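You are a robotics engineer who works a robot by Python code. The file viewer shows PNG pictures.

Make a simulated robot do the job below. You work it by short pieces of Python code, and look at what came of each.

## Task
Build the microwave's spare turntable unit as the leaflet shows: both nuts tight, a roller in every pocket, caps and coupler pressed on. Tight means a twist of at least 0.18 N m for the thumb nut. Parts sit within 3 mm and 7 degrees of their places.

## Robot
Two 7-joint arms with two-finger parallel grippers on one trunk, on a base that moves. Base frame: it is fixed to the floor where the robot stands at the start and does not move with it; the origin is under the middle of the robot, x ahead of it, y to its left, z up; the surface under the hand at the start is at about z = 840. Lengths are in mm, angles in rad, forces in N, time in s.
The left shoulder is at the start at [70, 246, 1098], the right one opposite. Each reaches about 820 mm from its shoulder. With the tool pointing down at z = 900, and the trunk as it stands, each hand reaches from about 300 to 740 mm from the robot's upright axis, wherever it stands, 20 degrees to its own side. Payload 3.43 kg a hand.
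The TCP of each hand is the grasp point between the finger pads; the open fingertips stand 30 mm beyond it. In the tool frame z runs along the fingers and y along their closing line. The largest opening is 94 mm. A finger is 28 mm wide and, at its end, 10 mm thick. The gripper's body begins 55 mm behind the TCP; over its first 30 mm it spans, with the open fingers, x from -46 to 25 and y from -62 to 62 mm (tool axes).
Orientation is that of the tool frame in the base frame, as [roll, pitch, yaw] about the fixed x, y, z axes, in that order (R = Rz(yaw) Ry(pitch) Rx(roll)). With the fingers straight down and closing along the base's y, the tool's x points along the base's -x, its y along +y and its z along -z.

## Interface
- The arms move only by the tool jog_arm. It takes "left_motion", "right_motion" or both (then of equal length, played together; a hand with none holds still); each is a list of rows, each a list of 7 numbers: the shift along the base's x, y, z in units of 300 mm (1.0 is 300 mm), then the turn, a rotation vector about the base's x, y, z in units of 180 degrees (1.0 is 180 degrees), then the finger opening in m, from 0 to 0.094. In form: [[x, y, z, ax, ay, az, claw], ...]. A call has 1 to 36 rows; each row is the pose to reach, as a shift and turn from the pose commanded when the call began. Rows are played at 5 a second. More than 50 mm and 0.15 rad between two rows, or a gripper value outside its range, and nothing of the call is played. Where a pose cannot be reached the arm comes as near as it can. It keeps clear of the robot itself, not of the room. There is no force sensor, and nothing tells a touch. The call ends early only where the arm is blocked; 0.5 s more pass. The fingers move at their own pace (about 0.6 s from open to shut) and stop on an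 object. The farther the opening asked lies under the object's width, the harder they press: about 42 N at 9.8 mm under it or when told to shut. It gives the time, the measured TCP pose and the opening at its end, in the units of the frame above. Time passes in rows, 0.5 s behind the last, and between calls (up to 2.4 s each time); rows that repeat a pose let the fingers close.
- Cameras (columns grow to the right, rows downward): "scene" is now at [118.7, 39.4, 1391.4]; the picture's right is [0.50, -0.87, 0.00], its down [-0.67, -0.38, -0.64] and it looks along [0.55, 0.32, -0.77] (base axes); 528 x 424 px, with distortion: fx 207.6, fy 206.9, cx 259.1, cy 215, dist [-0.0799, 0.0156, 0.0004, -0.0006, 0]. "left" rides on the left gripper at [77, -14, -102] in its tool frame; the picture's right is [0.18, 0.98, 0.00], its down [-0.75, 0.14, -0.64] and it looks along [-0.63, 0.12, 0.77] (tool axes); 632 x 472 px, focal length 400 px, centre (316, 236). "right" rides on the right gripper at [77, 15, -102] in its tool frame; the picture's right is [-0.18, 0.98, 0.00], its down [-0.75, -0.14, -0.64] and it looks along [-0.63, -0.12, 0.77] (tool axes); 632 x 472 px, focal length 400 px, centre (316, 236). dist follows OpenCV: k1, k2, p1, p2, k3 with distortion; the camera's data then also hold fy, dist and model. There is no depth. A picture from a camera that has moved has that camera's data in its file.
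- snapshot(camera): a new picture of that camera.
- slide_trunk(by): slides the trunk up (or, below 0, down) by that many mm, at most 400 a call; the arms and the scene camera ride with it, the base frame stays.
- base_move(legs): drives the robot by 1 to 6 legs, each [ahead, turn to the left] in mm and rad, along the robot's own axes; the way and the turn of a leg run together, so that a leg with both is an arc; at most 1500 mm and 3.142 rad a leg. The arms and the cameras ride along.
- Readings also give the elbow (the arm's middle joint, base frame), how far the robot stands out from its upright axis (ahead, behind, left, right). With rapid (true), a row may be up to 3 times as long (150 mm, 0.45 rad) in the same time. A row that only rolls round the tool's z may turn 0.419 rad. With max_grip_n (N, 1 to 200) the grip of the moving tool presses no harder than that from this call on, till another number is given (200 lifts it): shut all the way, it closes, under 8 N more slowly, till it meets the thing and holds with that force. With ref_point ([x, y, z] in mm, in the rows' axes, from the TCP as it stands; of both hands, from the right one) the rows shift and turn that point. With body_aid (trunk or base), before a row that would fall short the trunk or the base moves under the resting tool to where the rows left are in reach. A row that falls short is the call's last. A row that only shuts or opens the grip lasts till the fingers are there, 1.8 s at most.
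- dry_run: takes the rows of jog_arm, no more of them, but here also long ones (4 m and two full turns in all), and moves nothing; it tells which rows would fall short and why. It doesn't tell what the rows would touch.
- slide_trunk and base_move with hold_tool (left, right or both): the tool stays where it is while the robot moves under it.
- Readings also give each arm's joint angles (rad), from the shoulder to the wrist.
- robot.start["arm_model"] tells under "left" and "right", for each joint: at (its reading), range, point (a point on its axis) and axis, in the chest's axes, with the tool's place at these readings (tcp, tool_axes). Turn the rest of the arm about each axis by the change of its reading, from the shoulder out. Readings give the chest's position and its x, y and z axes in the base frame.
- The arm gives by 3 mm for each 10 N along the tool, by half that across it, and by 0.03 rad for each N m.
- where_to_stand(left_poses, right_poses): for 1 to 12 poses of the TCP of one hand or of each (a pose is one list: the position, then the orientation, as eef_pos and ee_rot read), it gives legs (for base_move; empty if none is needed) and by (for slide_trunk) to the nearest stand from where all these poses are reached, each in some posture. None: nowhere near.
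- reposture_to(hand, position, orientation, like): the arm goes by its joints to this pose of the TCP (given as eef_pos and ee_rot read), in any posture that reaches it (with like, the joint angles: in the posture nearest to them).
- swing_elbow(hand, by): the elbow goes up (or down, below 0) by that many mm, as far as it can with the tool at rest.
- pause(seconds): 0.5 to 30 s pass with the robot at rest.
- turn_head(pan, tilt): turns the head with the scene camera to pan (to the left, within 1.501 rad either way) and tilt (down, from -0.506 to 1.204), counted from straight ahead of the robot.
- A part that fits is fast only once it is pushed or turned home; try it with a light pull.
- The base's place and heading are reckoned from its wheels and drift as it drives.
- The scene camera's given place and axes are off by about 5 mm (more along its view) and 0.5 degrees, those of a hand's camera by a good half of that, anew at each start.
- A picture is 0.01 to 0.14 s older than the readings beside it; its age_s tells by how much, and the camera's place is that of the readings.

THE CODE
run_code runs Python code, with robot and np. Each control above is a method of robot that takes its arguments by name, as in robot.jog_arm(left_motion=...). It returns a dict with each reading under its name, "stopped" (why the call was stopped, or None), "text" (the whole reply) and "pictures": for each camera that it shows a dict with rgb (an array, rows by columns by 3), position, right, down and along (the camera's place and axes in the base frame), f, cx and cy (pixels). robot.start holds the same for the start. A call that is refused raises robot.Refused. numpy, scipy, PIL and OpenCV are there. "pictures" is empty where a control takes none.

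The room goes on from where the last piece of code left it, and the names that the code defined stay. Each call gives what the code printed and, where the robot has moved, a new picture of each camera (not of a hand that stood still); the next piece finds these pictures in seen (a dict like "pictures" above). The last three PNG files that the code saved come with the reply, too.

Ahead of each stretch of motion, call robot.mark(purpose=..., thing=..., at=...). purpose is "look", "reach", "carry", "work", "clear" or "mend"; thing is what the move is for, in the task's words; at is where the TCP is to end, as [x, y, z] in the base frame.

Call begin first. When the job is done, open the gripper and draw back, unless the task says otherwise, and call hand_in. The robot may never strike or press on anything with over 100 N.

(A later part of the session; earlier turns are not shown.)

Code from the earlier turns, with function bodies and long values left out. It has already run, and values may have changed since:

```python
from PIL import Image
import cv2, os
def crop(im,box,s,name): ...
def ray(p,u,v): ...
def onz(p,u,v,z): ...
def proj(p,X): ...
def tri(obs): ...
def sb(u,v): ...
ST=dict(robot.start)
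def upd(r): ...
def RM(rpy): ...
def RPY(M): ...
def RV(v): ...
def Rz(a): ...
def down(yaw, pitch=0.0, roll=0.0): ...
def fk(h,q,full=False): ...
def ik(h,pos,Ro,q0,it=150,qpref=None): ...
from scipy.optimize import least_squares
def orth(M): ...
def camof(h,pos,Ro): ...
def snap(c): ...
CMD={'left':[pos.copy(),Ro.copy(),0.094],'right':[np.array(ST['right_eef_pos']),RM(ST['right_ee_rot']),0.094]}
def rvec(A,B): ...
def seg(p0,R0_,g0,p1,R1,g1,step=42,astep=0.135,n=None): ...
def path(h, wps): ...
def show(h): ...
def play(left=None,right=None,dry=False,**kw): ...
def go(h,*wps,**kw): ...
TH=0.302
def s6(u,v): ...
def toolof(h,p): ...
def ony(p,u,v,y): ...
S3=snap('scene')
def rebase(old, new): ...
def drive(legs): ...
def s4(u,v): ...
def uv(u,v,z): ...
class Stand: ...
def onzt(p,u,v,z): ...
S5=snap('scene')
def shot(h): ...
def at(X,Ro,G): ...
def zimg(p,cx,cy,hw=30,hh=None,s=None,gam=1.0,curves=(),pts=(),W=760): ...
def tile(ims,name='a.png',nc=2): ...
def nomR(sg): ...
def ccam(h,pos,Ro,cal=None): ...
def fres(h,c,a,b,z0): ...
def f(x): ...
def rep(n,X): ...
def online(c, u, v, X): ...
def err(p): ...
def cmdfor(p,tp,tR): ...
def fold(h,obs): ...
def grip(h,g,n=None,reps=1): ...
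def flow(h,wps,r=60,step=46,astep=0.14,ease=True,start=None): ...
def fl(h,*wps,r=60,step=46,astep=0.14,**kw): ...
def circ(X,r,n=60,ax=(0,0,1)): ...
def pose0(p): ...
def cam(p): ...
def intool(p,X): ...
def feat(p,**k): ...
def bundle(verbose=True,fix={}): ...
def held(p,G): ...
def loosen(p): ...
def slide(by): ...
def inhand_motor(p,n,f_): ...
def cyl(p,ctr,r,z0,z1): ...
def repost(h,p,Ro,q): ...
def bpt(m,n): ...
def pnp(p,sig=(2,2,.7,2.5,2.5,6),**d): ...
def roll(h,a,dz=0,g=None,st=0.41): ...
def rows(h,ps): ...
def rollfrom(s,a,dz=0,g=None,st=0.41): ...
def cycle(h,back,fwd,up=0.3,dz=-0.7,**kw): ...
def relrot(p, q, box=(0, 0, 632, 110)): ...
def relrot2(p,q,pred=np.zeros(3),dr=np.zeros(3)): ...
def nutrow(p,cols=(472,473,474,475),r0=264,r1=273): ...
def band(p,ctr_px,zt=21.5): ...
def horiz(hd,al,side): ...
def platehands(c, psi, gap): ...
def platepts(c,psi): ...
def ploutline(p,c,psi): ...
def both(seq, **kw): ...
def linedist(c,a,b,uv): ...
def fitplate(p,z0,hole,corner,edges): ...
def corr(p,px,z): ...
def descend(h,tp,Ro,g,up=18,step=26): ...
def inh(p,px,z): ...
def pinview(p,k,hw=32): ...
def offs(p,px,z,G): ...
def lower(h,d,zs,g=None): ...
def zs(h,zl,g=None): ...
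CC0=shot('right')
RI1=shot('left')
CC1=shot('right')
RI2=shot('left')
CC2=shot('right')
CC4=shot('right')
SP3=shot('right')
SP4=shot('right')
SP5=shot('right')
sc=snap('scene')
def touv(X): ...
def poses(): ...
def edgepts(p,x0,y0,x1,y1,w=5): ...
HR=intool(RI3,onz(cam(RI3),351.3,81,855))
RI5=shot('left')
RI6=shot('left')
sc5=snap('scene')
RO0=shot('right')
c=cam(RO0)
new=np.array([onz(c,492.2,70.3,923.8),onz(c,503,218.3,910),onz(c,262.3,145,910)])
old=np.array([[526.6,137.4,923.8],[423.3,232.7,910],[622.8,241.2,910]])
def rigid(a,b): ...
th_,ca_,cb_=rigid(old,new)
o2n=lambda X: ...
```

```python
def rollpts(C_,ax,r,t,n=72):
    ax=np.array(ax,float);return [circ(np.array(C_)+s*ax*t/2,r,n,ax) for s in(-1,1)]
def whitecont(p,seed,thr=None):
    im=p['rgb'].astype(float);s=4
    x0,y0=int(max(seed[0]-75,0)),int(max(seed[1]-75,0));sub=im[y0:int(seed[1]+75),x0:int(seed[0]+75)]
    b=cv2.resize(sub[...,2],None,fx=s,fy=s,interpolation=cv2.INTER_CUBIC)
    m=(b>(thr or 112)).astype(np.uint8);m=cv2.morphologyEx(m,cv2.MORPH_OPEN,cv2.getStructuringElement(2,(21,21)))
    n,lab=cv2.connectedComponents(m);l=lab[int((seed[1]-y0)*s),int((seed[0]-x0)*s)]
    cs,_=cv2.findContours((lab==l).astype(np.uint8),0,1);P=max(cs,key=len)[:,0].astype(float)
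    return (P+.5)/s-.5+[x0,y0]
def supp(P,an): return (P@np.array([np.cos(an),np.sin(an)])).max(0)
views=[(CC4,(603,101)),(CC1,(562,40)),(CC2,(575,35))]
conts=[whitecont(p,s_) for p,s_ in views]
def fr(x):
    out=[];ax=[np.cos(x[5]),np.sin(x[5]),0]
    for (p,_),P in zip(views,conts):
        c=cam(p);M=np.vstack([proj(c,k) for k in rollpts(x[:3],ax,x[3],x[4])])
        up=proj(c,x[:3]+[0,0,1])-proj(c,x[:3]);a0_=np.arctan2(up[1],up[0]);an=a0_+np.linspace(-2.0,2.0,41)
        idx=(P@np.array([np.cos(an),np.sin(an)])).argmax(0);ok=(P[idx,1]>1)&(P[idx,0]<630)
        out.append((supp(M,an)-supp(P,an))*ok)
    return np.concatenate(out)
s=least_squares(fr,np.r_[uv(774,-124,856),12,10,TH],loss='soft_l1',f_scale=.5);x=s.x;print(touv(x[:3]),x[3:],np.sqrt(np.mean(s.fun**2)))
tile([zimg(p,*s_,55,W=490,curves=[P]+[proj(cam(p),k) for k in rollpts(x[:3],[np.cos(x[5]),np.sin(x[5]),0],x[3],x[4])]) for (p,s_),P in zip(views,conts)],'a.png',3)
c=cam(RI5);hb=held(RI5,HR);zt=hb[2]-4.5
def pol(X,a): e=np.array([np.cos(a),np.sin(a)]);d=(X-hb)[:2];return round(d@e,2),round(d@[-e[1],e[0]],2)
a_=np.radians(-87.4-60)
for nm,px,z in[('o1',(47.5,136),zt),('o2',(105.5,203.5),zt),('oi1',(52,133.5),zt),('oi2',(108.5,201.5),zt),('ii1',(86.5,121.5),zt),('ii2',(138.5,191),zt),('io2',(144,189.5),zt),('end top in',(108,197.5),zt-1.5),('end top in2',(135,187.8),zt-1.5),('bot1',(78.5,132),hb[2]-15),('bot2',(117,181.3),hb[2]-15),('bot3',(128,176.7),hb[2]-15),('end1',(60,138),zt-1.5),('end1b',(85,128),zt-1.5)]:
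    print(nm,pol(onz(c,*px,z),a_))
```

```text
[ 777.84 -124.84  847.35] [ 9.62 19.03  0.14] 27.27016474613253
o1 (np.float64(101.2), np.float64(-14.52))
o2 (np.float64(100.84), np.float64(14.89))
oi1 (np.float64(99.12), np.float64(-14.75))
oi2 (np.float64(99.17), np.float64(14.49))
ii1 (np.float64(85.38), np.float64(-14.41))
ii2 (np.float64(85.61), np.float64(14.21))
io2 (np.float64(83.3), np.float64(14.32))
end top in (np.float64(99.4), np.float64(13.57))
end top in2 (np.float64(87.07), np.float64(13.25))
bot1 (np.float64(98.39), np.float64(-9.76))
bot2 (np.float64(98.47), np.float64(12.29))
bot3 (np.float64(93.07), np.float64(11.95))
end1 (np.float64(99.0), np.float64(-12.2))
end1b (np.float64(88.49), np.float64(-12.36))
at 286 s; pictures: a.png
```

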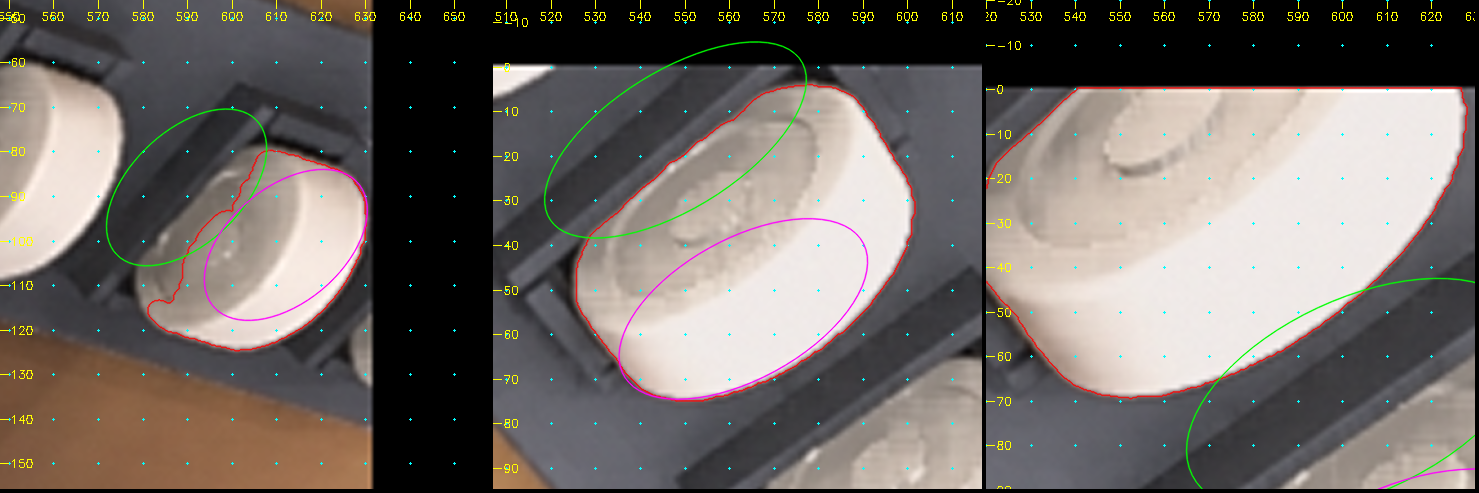

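```python
views=[(CC4,(555,88),0),(CC2,(575,35),0),(CC4,(610,105),1),(CC1,(562,45),1),(CC2,(612,110),1),(CC1,(600,100),2),(CC0,(550,42),3),(CC0,(574,78),4),(CC0,(597,108),5)]
conts=[whitecont(p,s_,thr=98 if p is CC4 else 115) for p,s_,k in views]
def rc(x,k): return x[:3]+k*x[6]*np.array([np.cos(x[5]),np.sin(x[5]),0])
def fr(x):
    out=[];ax=[np.cos(x[5]),np.sin(x[5]),0]
    for (p,_,k),P in zip(views,conts):
        c=cam(p);C_=rc(x,k);M=np.vstack([proj(c,kk) for kk in rollpts(C_,ax,x[3],x[4])])
        up=proj(c,C_+[0,0,1])-proj(c,C_);a0_=np.arctan2(up[1],up[0]);an=a0_+np.linspace(-1.9,1.9,41)
        idx=(P@np.array([np.cos(an),np.sin(an)])).argmax(0);ok=(P[idx,1]>1)&(P[idx,0]<630)
        out.append((supp(M,an)-supp(P,an))*ok)
    return np.concatenate(out)
s=least_squares(fr,np.r_[uv(738,-124,856),12,10,TH,36],loss='soft_l1',f_scale=.5);xr=x=s.x;print(touv(x[:3]),x[3:],np.sqrt(np.mean(s.fun**2)))
tile([zimg(p,*s_,55,W=490,curves=[P]+[proj(cam(p),kk) for kk in rollpts(rc(x,k),[np.cos(x[5]),np.sin(x[5]),0],x[3],x[4])]) for (p,s_,k),P in zip(views,conts)],'a.png',3)
```

```text
[ 738.04 -123.94  857.17] [10.85  8.78  0.29 35.86] 0.4366290586229625
at 286 s; pictures: a.png
```

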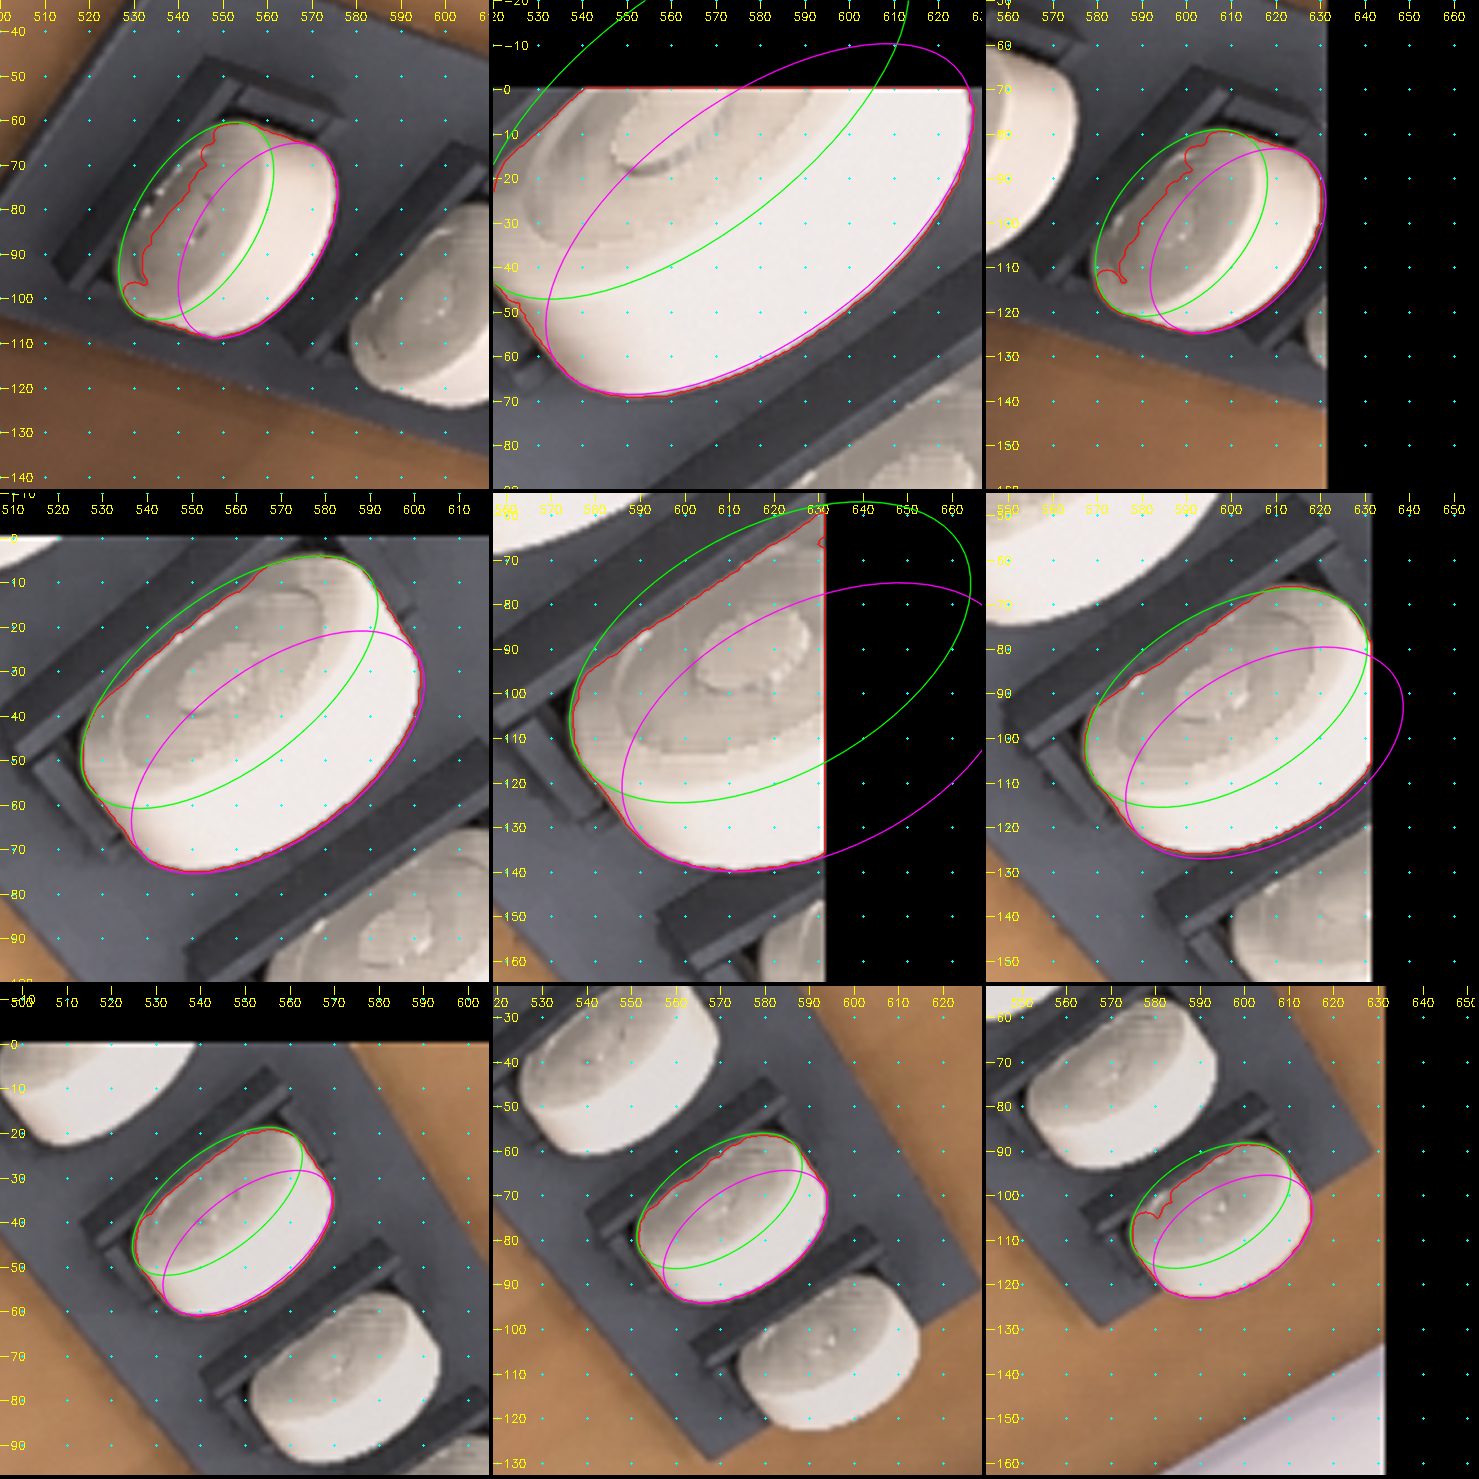

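```python
q=np.array(ST['right_joint angles']);p_,R_,pts,axs=fk('right',q,True)
print(np.round(pts),np.round(axs,2),p_,ST['right_eef_pos'])
def wristview(s_,pts,axs,p_,R_,hw=42):
    W_=pts[5];d=W_-s_['position'];u=proj(s_,W_)
    cv=[proj(s_,circ(W_,r_,60,d)) for r_ in(50,70)]+[proj(s_,np.array([W_-80*axs[5],W_+80*axs[5]])),proj(s_,np.array([pts[3],W_,p_])),proj(s_,p_+(R_@np.array([[25,62,-55],[-46,62,-55],[-46,-62,-55],[25,-62,-55],[25,62,-55]]).T).T)]
    return zimg(s_,u[0],u[1]+18,hw+10,W=740,curves=cv,pts=[proj(s_,W_+80*axs[5])])
tile([wristview(sc5,pts,axs,p_,R_),zimg(S5,385,100,75,W=740),zimg(S3,165,105,75,W=740),zimg(sc,350,200,55,W=740)],'a.png',2)
```

```text
[[ 416. -265. 1167.]
 [ 481. -242. 1167.]
 [ 566. -226. 1162.]
 [ 760. -160. 1156.]
 [ 737.  -54. 1179.]
 [ 634.  142. 1227.]
 [ 629.  149. 1173.]] [[ 0.94  0.33 -0.  ]
 [-0.12  0.35 -0.93]
 [ 0.98  0.18 -0.06]
 [ 0.1  -0.19  0.98]
 [-0.46  0.86  0.21]
 [ 0.31  0.85 -0.43]
 [-0.09  0.13 -0.99]] [ 617.1   166.22 1039.53] [617.0, 166.2, 1039.6]
at 286 s; pictures: a.png
```

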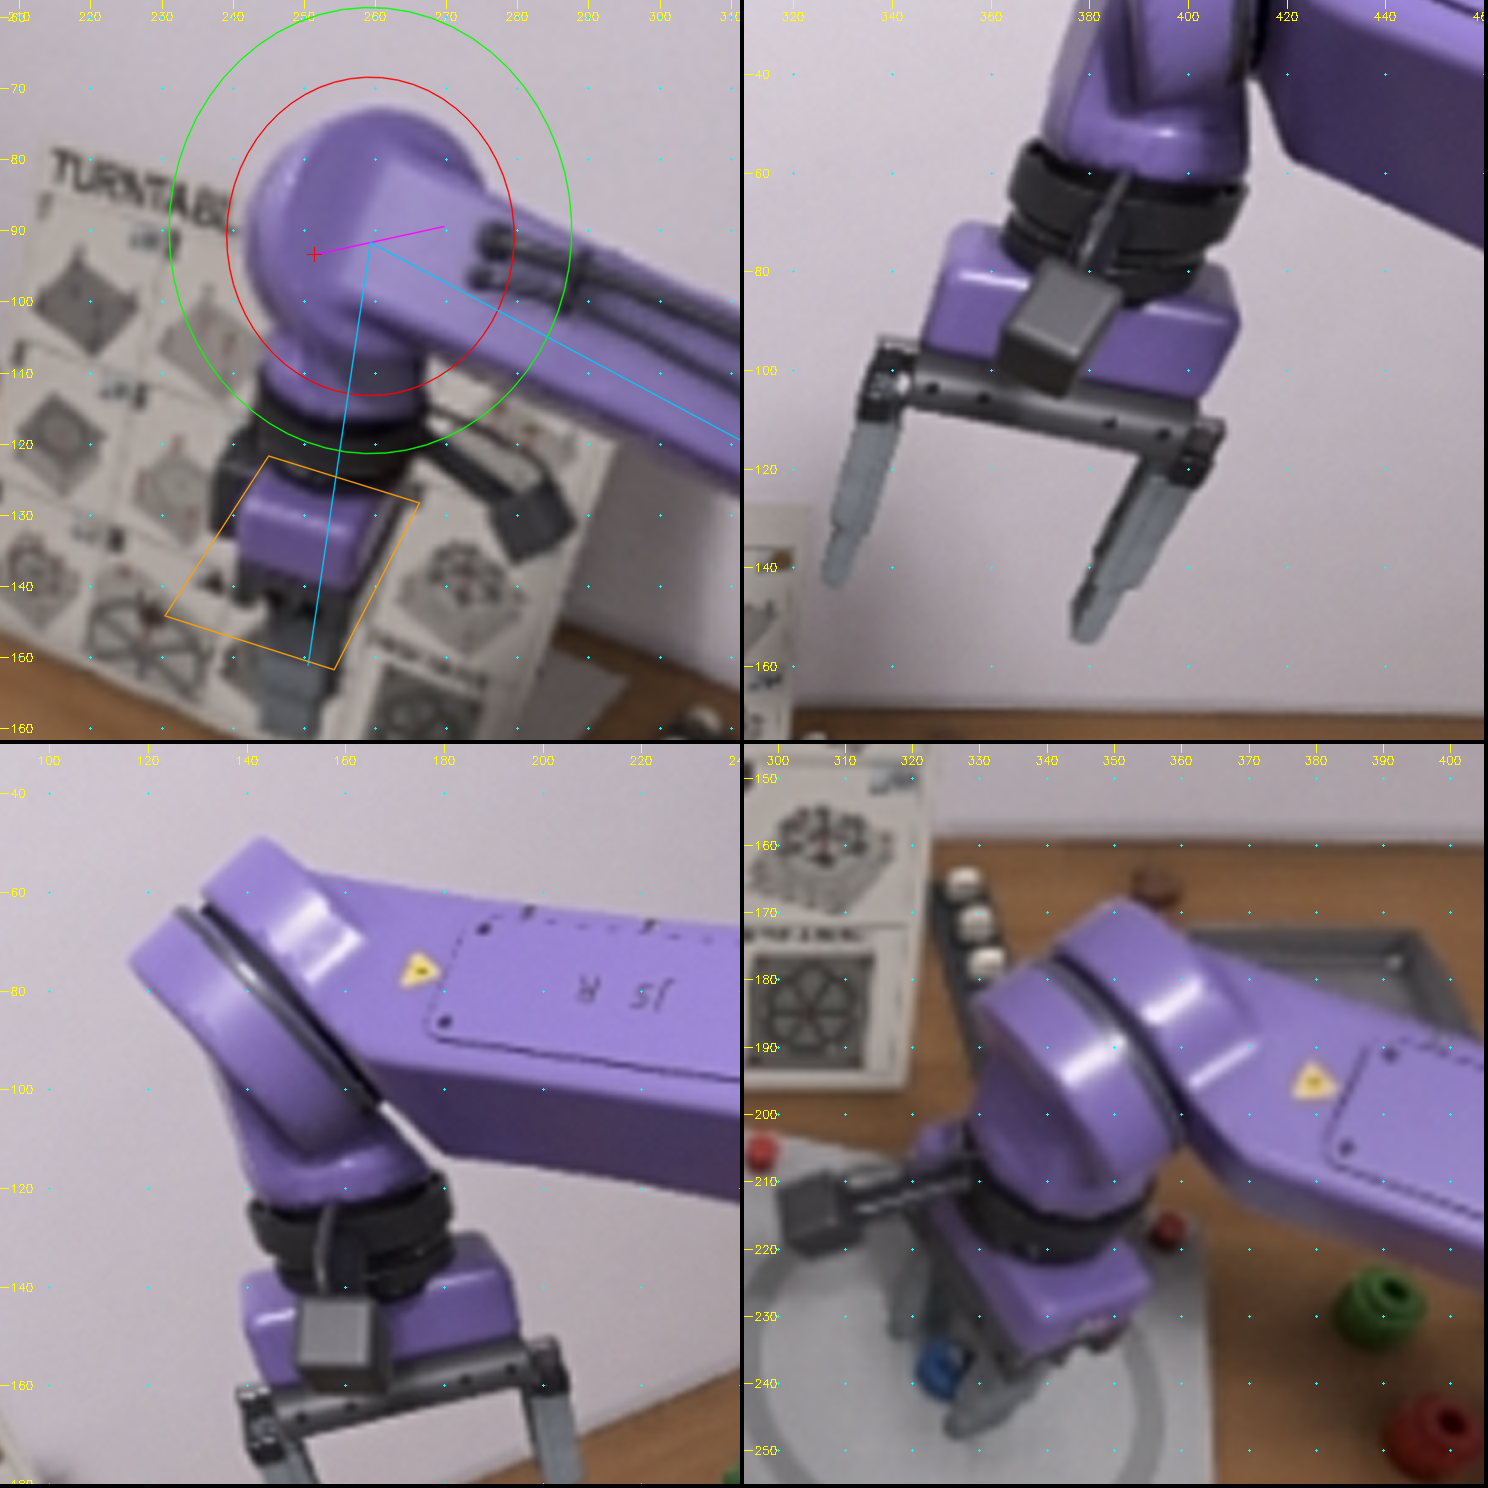

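```python
RK=dict(c=o2n(xr[:3]),a=xr[5]+th_,p=xr[6]);RK['c'][2]=857.1
def rol(k): return RK['c']+k*RK['p']*np.array([np.cos(RK['a']),np.sin(RK['a']),0])
GR=np.array([0,0,31.5]);Rk=lambda:down(RK['a']+np.pi/2,0.15)
t0=at(rol(0),Rk(),GR);print(RK,t0)
c=cam(RO0);RG_=dict(c=onz(c,486,63.5,913.5))
for px in[(322,83),(534,159)]:
    X=onz(c,*px,909);d=X-RG_['c'];print(X,np.hypot(*d[:2]),np.degrees(np.arctan2(d[1],d[0])))
print(RG_)
ps=flow('right',[dict(p=t0+[-8,4,95],R=Rk(),g=.022,r=45),dict(p=t0+[0,0,36])])
robot.mark(purpose='reach',thing='first roller',at=t0.tolist())
play(right=ps)
K0=shot('right')
def rollov(p,ks): return [proj(cam(p),kk) for k in ks for kk in rollpts(rol(k),[np.cos(RK['a']),np.sin(RK['a']),0],10.85,8.8)]
tile([zimg(K0,240,120,130,80,W=1400,curves=rollov(K0,range(3)))],'a.png')
```

```text
{'c': array([740.87, 101.85, 857.1 ]), 'a': np.float64(0.30738419760582175), 'p': np.float64(35.85825123021471)} [742.29  97.37 888.25]
[601.72 185.44 909.  ] 91.06011158648948 32.812721802160446
[443.92 175.25 909.  ] 90.21101969627962 154.2774922552291
{'c': array([525.19, 136.1 , 913.5 ])}
right at [742.4  97.8 925.3] err [0.11 0.43 1.05] roterr(mrad) [ 1.43  2.1  -1.35] w 22.5 q [1.95, 2.129, 1.208, 1.887, -1.206, -1.744, 0.361] elbow [764.0, -266.3, 1110.7] t 287.4
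127 right cam in tool(read) [  75.81   14.66 -102.34] [0.62 2.27 0.25] (cmd) [  75.45   14.41 -103.19] [-0.74  0.27  1.82]
at 287 s; pictures: scene, right, a.png
```

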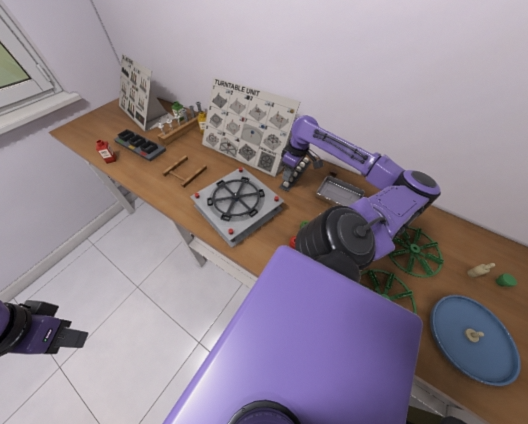

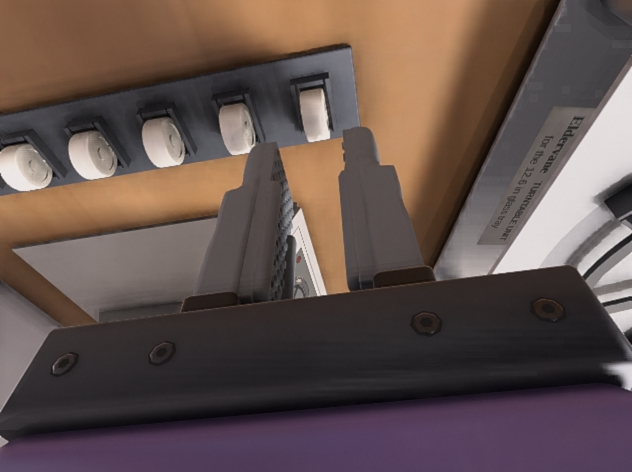

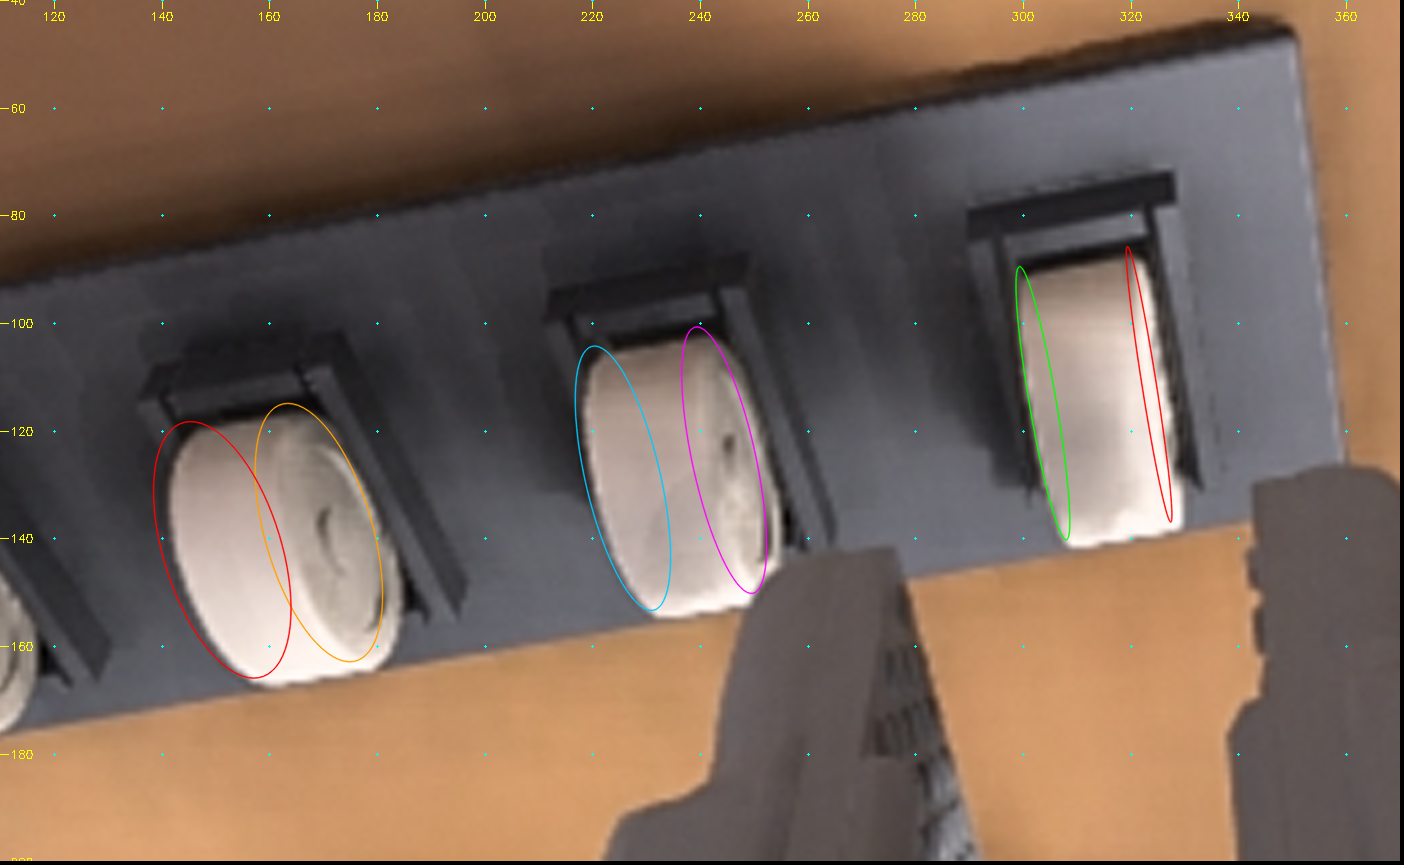

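```python
def fitrack(p,ks,thr=105,freez=True):
    c=cam(p);conts=[whitecont(p,proj(c,rol(k)+[0,0,5]),thr) for k in ks]
    def f(x):
        out=[];ax=np.array([np.cos(x[3]),np.sin(x[3]),0])
        for k,P in zip(ks,conts):
            C_=x[:3]+k*36*ax;M=np.vstack([proj(c,kk) for kk in rollpts(C_,ax,x[4],x[5])])
            up=proj(c,C_+[0,0,1])-proj(c,C_);an=np.arctan2(up[1],up[0])+np.linspace(-1.9,1.9,41)
            idx=(P@np.array([np.cos(an),np.sin(an)])).argmax(0);ok=(P[idx,1]>1)&(P[idx,0]<630)&(P[idx,0]>1)
            out.append((supp(M,an)-supp(P,an))*ok)
        return np.r_[np.concatenate(out),(x[2]-857)*(.5 if freez else 20),(x[4]-11)*10]
    s=least_squares(f,np.r_[RK['c'],RK['a'],11,9],loss='soft_l1',f_scale=.5);print('rack',s.x,s.x[3],np.median(np.abs(s.fun)));return s.x
x=fitrack(K0,[0,2,3,4]);x2=fitrack(K0,[0,2,3,4],freez=False)
print(pose0(K0)[0]-K0['cp'])
```

```text
rack [741.32 110.87 851.05   0.28  10.65  11.67] 0.27886194159908845 1.185277181227363
rack [738.41 104.36 856.98   0.29  10.32  11.58] 0.29403966301116014 0.8475679775767944
[0.11 0.43 0.51]
at 287 s; pictures: none, as the robot has not moved
```

```python
c=cam(K0);conts=[whitecont(K0,proj(c,rol(k)+[0,0,5]),105) for k in range(5)]
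tile([zimg(K0,180,130,185,80,W=1400,curves=conts)],'a.png');print(K0['rgb'][100,345],K0['rgb'][110,312],K0['rgb'][130,225],K0['rgb'][165,300],K0['rgb'][170,255])
```

```text
[120 120 129] [196 179 169] [190 171 164] [206 151 105] [97 87 86]
at 287 s; pictures: a.png
```

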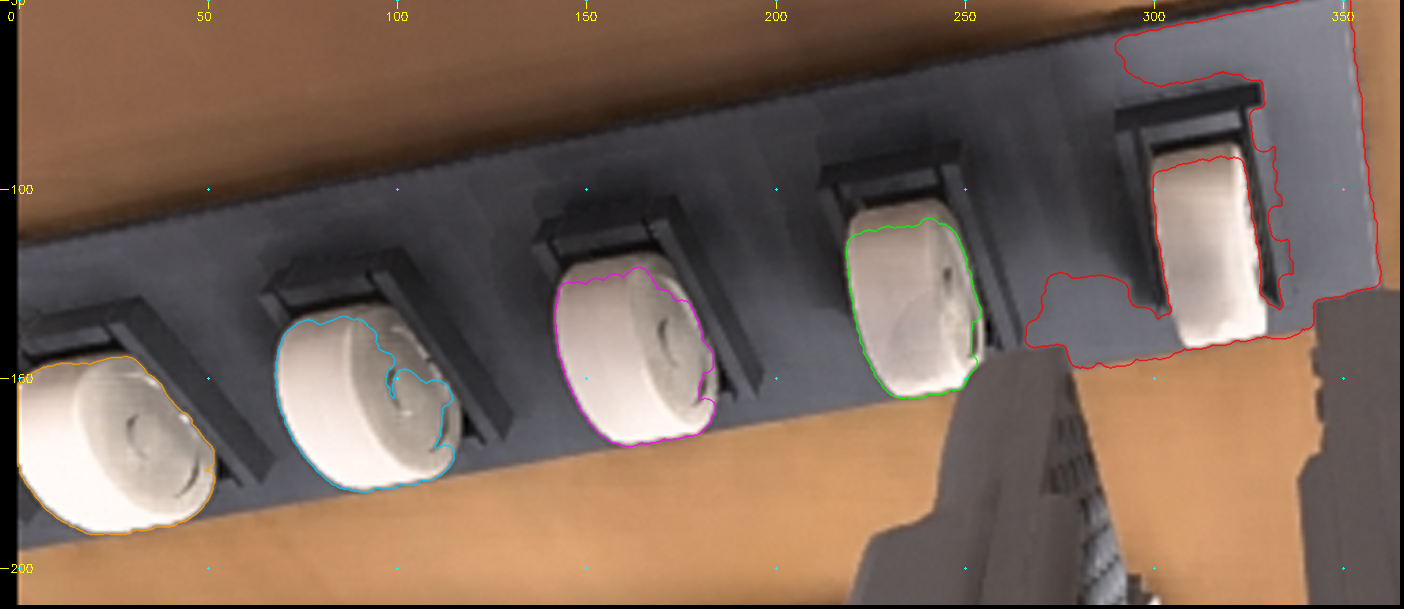

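```python
from scipy.ndimage import map_coordinates,gaussian_filter
def edgefind(p,P,Nn,w,gam=.6):
    key='_g'
    if key not in p: p[key]=gaussian_filter((p['rgb']/255.)**gam,(.6,.6,0))
    im=p[key];ts=np.arange(-w,w+.01,.25);Q=P[:,None]+Nn[:,None]*ts[None,:,None]
    v=np.stack([map_coordinates(im[...,k],[Q[...,1],Q[...,0]],order=1,mode='nearest') for k in range(3)],-1)
    g=np.linalg.norm(v[:,4:]-v[:,:-4],axis=-1);tt=ts[2:-2];i=g.argmax(1)
    gm=g.max(1);wv=np.clip(g-.7*gm[:,None],0,None)*(np.abs(tt[None]-tt[i][:,None])<1.3);t=(wv*tt).sum(1)/(wv.sum(1)+1e-9)
    ok=(gm>.03)&(i>0)&(i<len(tt)-1)&(P[:,0]>w)&(P[:,0]<631-w)&(P[:,1]>w)
    return P+Nn*t[:,None],ok
def edgefit(p,model,x0,sig,ws=(5,3,2),mask=None):
    # model(x) -> (points3d, tangents3d)
    c=cam(p);x=np.array(x0,float)
    for w in ws:
        X,Tg=model(x);P=proj(c,X);D_=proj(c,X+Tg*.2)-P;D_/=np.linalg.norm(D_,axis=1)[:,None];Nn=np.c_[-D_[:,1],D_[:,0]]
        Q,ok=edgefind(p,P,Nn,w)
        if mask is not None: ok&=mask(P)
        f=lambda y:np.r_[((proj(c,model(y)[0])-Q)*Nn).sum(1)[ok]/.6,(y-x0)/np.array(sig)]
        s=least_squares(f,x,loss='cauchy',f_scale=1.0);x=s.x
    print('edgefit',np.round(x,3).tolist(),'n',ok.sum(),'med px',round(np.median(np.abs(s.fun[:ok.sum()]))*.6,2));return x,Q[ok]
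def rackmodel(p,ks,x0):
    c=cam(p);sel=[]
    for k in ks:
        ax=np.array([np.cos(x0[3]),np.sin(x0[3]),0]);C_=x0[:3]+k*36*ax;e1=np.array([-ax[1],ax[0],0]);v=c['position']-C_
        sfar=-np.sign(v@ax);ph=np.arctan2(v[2],v@e1);dl=np.arccos(11/np.hypot(v[2],v@e1))
        for a in np.linspace(ph-dl*.85,ph+dl*.85,14): sel.append((k,sfar,a,0))
        for a in(ph-dl,ph+dl):
            for s_ in np.linspace(-.6,.6,6): sel.append((k,s_,a,1))
        for a in np.r_[np.linspace(ph-dl-.45,ph-dl-.1,4)]: sel.append((k,-sfar,a,0))
    S_=np.array(sel)
    def m(x):
        ax=np.array([np.cos(x[3]),np.sin(x[3]),0]);e1=np.array([-ax[1],ax[0],0]);ez=np.array([0,0,1.])
        X=x[:3]+np.outer(S_[:,0]*36+S_[:,1]*x[5]/2,ax)+x[4]*(np.outer(np.cos(S_[:,2]),e1)+np.outer(np.sin(S_[:,2]),ez))
        Tg=np.where(S_[:,3:4]>0,ax[None],np.outer(-np.sin(S_[:,2]),e1)+np.outer(np.cos(S_[:,2]),ez));return X,Tg
    return m
x0=np.r_[RK['c'],RK['a'],11,9.3]
x,Q=edgefit(K0,rackmodel(K0,range(5),x0),x0,[5,5,3,.05,.3,.7],ws=(6,4,2.5,2))
RK0=dict(RK);RK.update(c=x[:3].copy(),a=x[3],p=36.)
tile([zimg(K0,180,130,185,80,W=1400,curves=rollov(K0,range(5)),pts=Q)],'a.png')
```

```text
edgefit [740.133, 104.021, 854.804, 0.309, 11.046, 9.209] n 139 med px 0.16
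at 287 s; pictures: a.png
```

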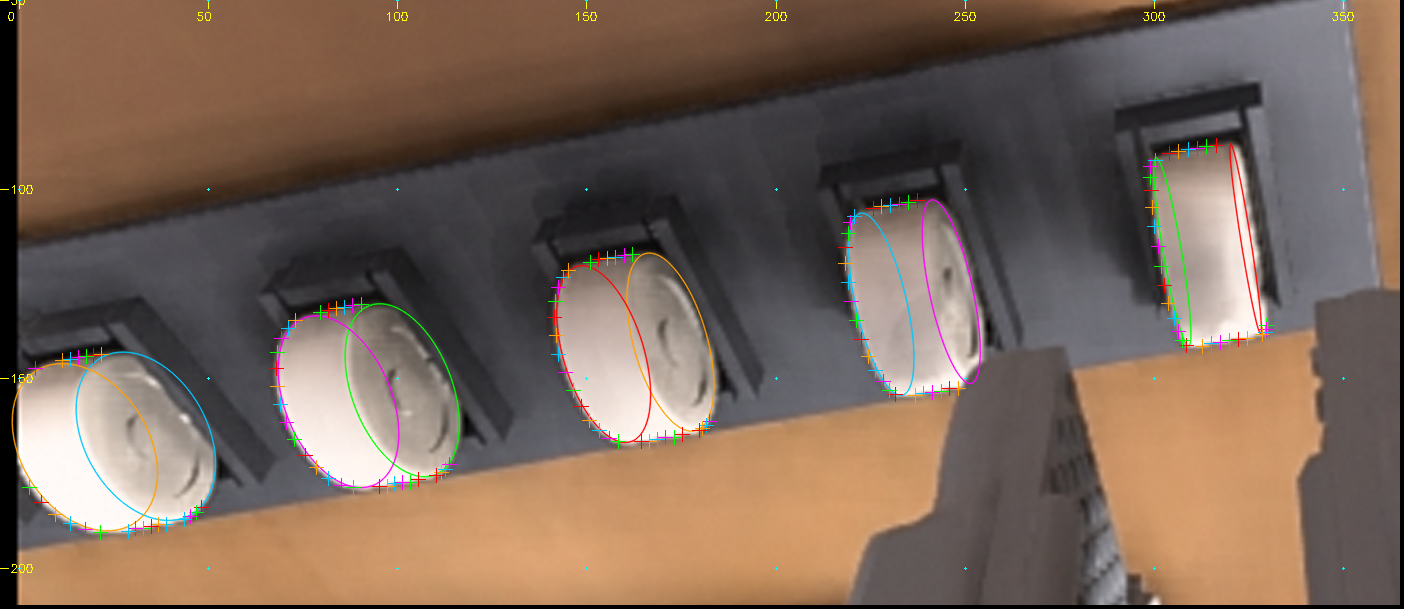

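```python
RK['c']=np.array([740.3,103.5,855.5])-(pose0(K0)[0]-K0['cp'])*[1,1,0]
t0=at(rol(0),Rk(),GR);print(t0)
robot.mark(purpose='reach',thing='first roller',at=t0.tolist())
play(right=descend('right',t0,Rk(),.022)+[(t0,Rk(),0)],max_grip_n=20)
K1=shot('right')
x0=np.r_[RK['c'],RK['a'],11,9.3]
x,Q=edgefit(K1,rackmodel(K1,range(1,4),x0),x0,[5,5,3,.05,.3,.7],ws=(6,4,2.5,2),mask=lambda P:P[:,0]<195+np.clip(185-P[:,1],0,40))
tile([zimg(K1,190,170,190,90,W=1400,curves=rollov(K1,range(4)),pts=Q)],'a.png')
```

```text
[741.62  98.59 886.65]
right at [741.7  96.9 887.4] err [ 0.08 -1.69  0.75] roterr(mrad) [ 1.43  2.11 -2.92] w 9.0 q [1.993, 2.133, 1.082, 1.861, -1.299, -1.635, 0.309] elbow [762.9, -262.9, 1097.7] t 289.4
128 right cam in tool(read) [  75.35   15.33 -101.86] [-0.87  5.08  0.37] (cmd) [  77.     15.89 -102.71] [-2.    3.07  3.49]
edgefit [739.782, 103.863, 854.648, 0.311, 11.086, 8.865] n 71 med px 0.12
at 289 s; pictures: scene, right, a.png
```

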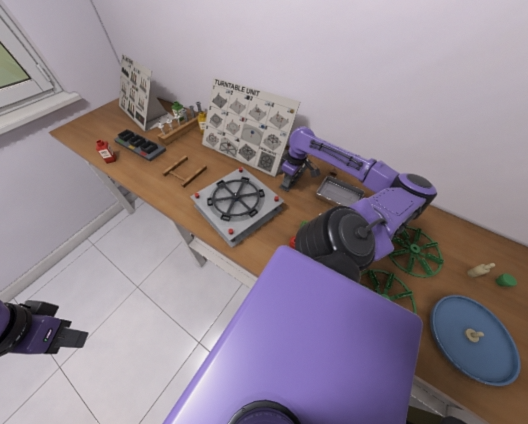

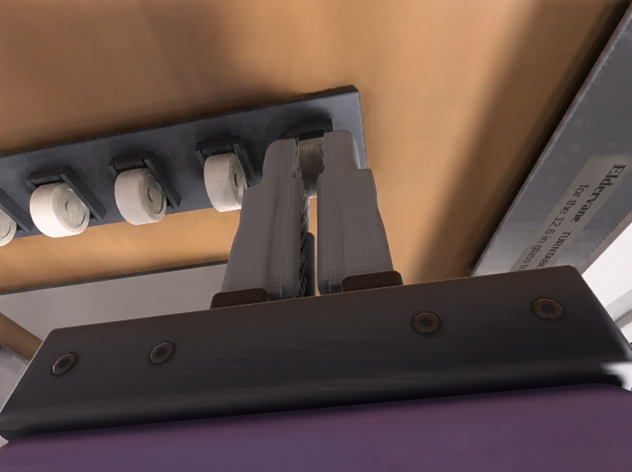

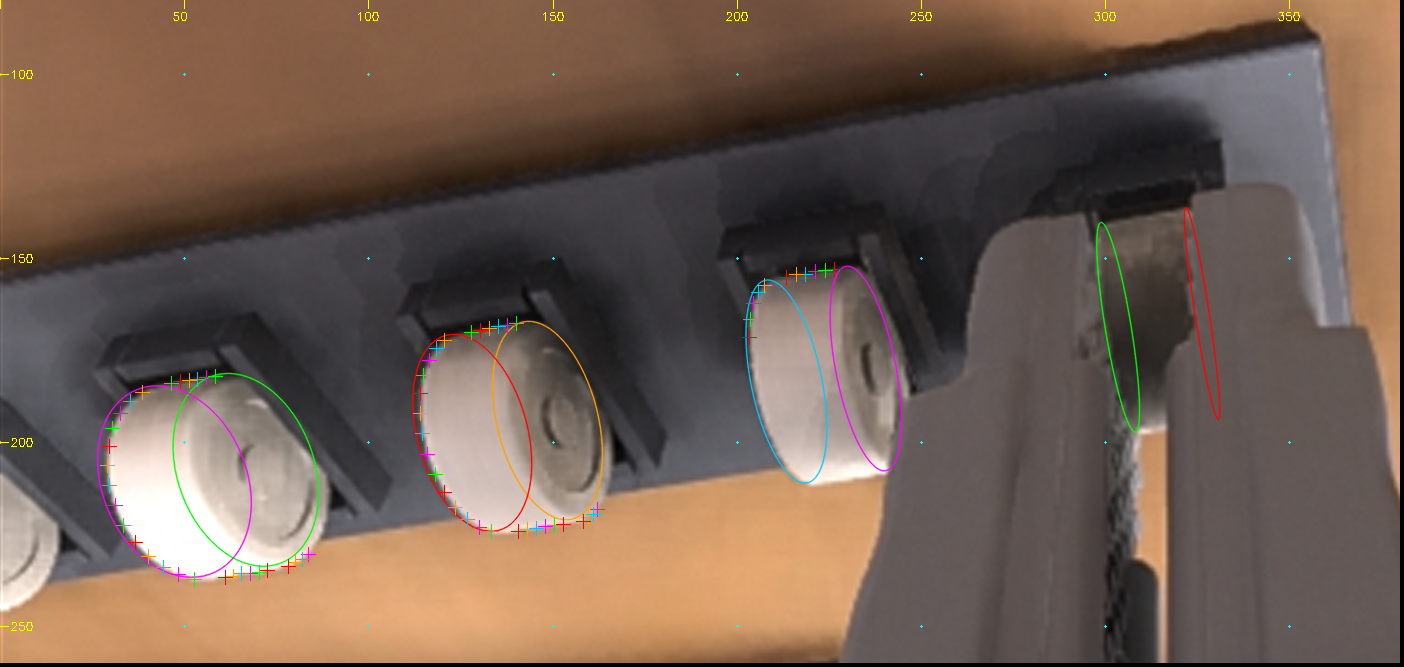

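```python
RK['c']=np.array([740.0,103.8,855.0])
HK=intool(K1,[740,103.9,854.8]);print(HK);HK[1]=0
def ringsegs():
    sg=[]
    for k in range(6):
        Rk_=Rz(k*np.pi/3)
        for a,b,n in[((20,5,0),(70,5,0),(0,1,0)),((20,-5,0),(70,-5,0),(0,-1,0)),((101,-12,.5),(101,12,.5),(1,0,0)),((86,14.7,0),(99,14.7,0),(0,1,0)),((86,-14.7,0),(99,-14.7,0),(0,-1,0))]:
            for t in np.linspace(0,1,9 if abs(a[0]-b[0])>20 or n[0] else 4):
                a_,b_=np.array(a,float),np.array(b,float);sg.append((Rk_@(a_+(b_-a_)*t),Rk_@((b_-a_)/np.linalg.norm(b_-a_)),Rk_@np.array(n,float)))
    return [np.array(v) for v in zip(*sg)]
RSX,RST,RSN=ringsegs()
def handmask(P):
    x,y=P[:,0],P[:,1];body=y>(322-(x-50)*.118)-8
    fing=(y>118)&(x>255-(y-140)*.42-12)&(x<365+(y-128)*.33+14)
    return ~body&~fing
def fitring(p,x0,sig=(4,4,1.0,.03),mask=handmask,ws=(7,4,2.5,2)):
    c=cam(p);X=x0[:3]+RSX@Rz(x0[3]).T;Nw=RSN@Rz(x0[3]).T;ok=((X-c['position'])*Nw).sum(1)>3
    m=lambda x:(x[:3]+RSX[ok]@Rz(x[3]).T,RST[ok]@Rz(x[3]).T)
    return edgefit(p,m,x0,sig,ws=ws,mask=mask)
def pkt(x,k): a=x[3]+k*np.pi/3;return np.array([x[0]+92.3*np.cos(a),x[1]+92.3*np.sin(a),x[2]+.5]),a
def pktov(p,x,ks=range(6)):
    out=[]
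    for k in ks:
        C_,a=pkt(x,k)
        for w,l in[(8.8,14.7)]: out.append(proj(cam(p),C_+np.array([[w,l,0],[-w,l,0],[-w,-l,0],[w,-l,0],[w,l,0]])@Rz(a).T))
    return out
XR,Q=fitring(RO0,np.array([525.2,136.1,908.5,np.radians(33.5)]));print(np.degrees(XR[3]))
tile([zimg(RO0,450,100,180,100,W=1400,gam=.7,curves=pktov(RO0,XR),pts=Q)],'a.png')
def pkhead(a): return min((a+np.pi/2+j*np.pi for j in range(-4,4)),key=lambda y:abs(y-np.radians(120)))
def tohover(k,zc=942):
    C_,a=pkt(XR,k);Rp=down(pkhead(a));tp=at([C_[0],C_[1],zc],Rp,HK);p0_=CMD['right'][0]
    robot.mark(purpose='carry',thing='roller',at=(tp+[0,0,909-zc]).tolist())
    w=[dict(p=p0_+[0,0,22],r=8),dict(p=p0_+[-6,-2,108],r=62),dict(p=tp,R=Rp)]
    return flow('right',w)
for k in range(6): print(k,pkt(XR,k)[0],np.degrees(pkhead(pkt(XR,k)[1])))
```

```text
[-1.08 -0.29 32.63]
edgefit [520.953, 137.689, 900.919, 0.59] n 66 med px 0.18
33.80111178359672
0 [597.65 189.04 901.42] 123.80111178359672
1 [514.83 229.79 901.42] 183.80111178359672
2 [438.14 178.44 901.42] 63.80111178359671
3 [444.25  86.34 901.42] 123.80111178359674
4 [527.07  45.59 901.42] 183.80111178359667
5 [603.77  96.94 901.42] 63.80111178359671
at 289 s; pictures: a.png
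```

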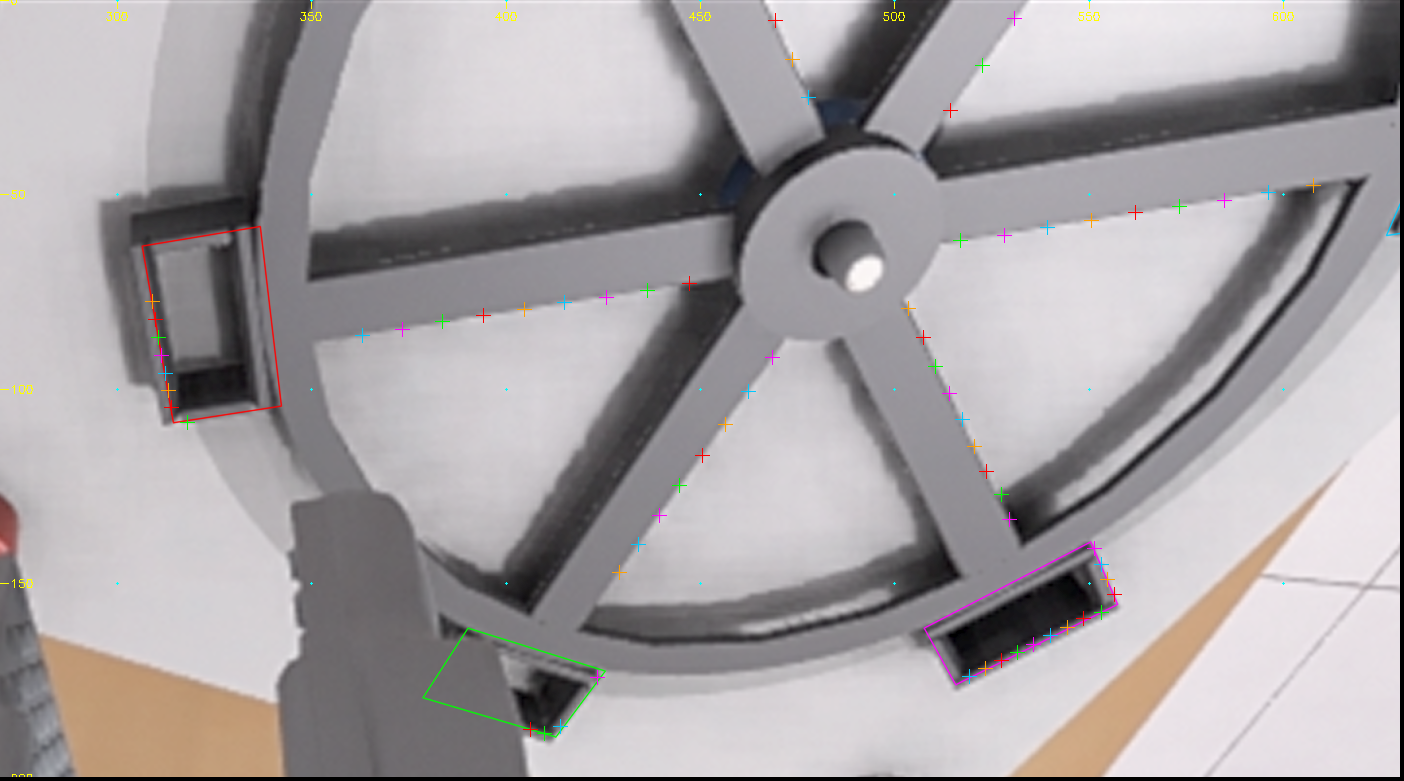

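```python
an=np.linspace(0,2*np.pi,120,endpoint=False);E1=np.c_[np.cos(an),np.sin(an),0*an];E2=np.c_[-np.sin(an),np.cos(an),0*an]
for p in(SP3,SP4,SP5):
    m=lambda x:(np.r_[x[0],x[1],897]+np.vstack([E1*x[2],E1*x[3]]),np.vstack([E2,E2]))
    x,Q=edgefit(p,m,np.array([527,137,82,97.]),[5,5,8,8],ws=(14,8,4,2),mask=lambda P:(P[:,1]<250)&((P[:,0]<170)|(P[:,0]>460)))
c=cam(RO0)
for z in(901,905,908.5):
    A_=[onz(c,*px,z) for px in[(312.5,109),(303.5,63.5),(516,177),(557.5,156)]]
    print(z,np.linalg.norm(A_[0]-A_[3]),np.linalg.norm(A_[1]-A_[2]),np.linalg.norm(A_[0]-A_[1]),np.linalg.norm(A_[2]-A_[3]))
print('model',2*102*np.sin(np.radians(60+8.3)),2*102*np.sin(np.radians(60-8.3)))
for nm,p,xx in[('RI1',RI1,[227,1058.4,850,np.radians(5.8)]),('RI2',RI2,[227,1058.4,850,np.radians(5.8)]),('RI6',RI6,[527.3,139,908.5,np.radians(32.6)])]:
    print(nm);x,Q=fitring(p,np.array(xx),sig=(4,4,10,.03),mask=lambda P:(P[:,1]<255)&~((P[:,1]>118)&(P[:,0]>215)&(P[:,0]<450)))
```

```text
edgefit [527.06, 136.408, 84.809, 98.704] n 72 med px 0.09
edgefit [527.543, 136.69, 84.877, 98.802] n 94 med px 0.14
edgefit [528.065, 136.897, 84.639, 98.543] n 88 med px 0.18
901 179.0139158706687 179.7438511138718 29.621632374252897 29.550163742555167
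905 175.8675591295367 176.58466499764984 29.101001214095568 29.030788718324573
908.5 173.11449698104627 173.82037714595555 28.64544894895777 28.576335572122783
model 189.54304459294747 160.09437958874892
RI1
edgefit [227.488, 1058.952, 847.667, 0.084] n 42 med px 0.32
RI2
edgefit [227.383, 1058.808, 848.373, 0.096] n 37 med px 0.09
RI6
edgefit [526.725, 139.545, 907.186, 0.572] n 47 med px 0.11
at 289 s; pictures: none, as the robot has not moved
```

```python
def pkt(x,k): a=x[3]+k*np.pi/3;return np.array([x[0]+92.1*np.cos(a),x[1]+92.1*np.sin(a),x[2]+.5]),a
XR=np.array([524.3,136.3,907.5,np.radians(33.7)])
play(right=tohover(5))
P0_=shot('right')
x,Q=fitring(P0_,XR,sig=(4,4,.3,.03));print(np.degrees(x[3]),pkt(x,5)[0],held(P0_,HK))
tile([zimg(P0_,316,130,316,130,W=1400,gam=.7,curves=pktov(P0_,x),pts=Q),zimg(P0_,312,140,60,45,W=900,gam=.7,curves=pktov(P0_,x))],'a.png',1)
```

```text
right at [606.   93.1 975.5] err [-0.39 -1.43  0.87] roterr(mrad) [-0.63  0.97 -1.18] w 9.0 q [1.686, 1.871, 1.466, 2.129, -0.965, -1.944, 1.691] elbow [768.6, -199.3, 1158.1] t 291.8
129 right cam in tool(read) [  76.25   15.21 -101.31] [ 1.52 -0.79  0.5 ] (cmd) [  77.59   14.96 -102.27] [0.93 0.21 1.69]
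edgefit [523.553, 137.615, 904.679, 0.589] n 58 med px 0.15
33.735076993190155 [606.14  96.86 905.18] [606.85  95.07 942.25]
at 292 s; pictures: scene, right, a.png
```

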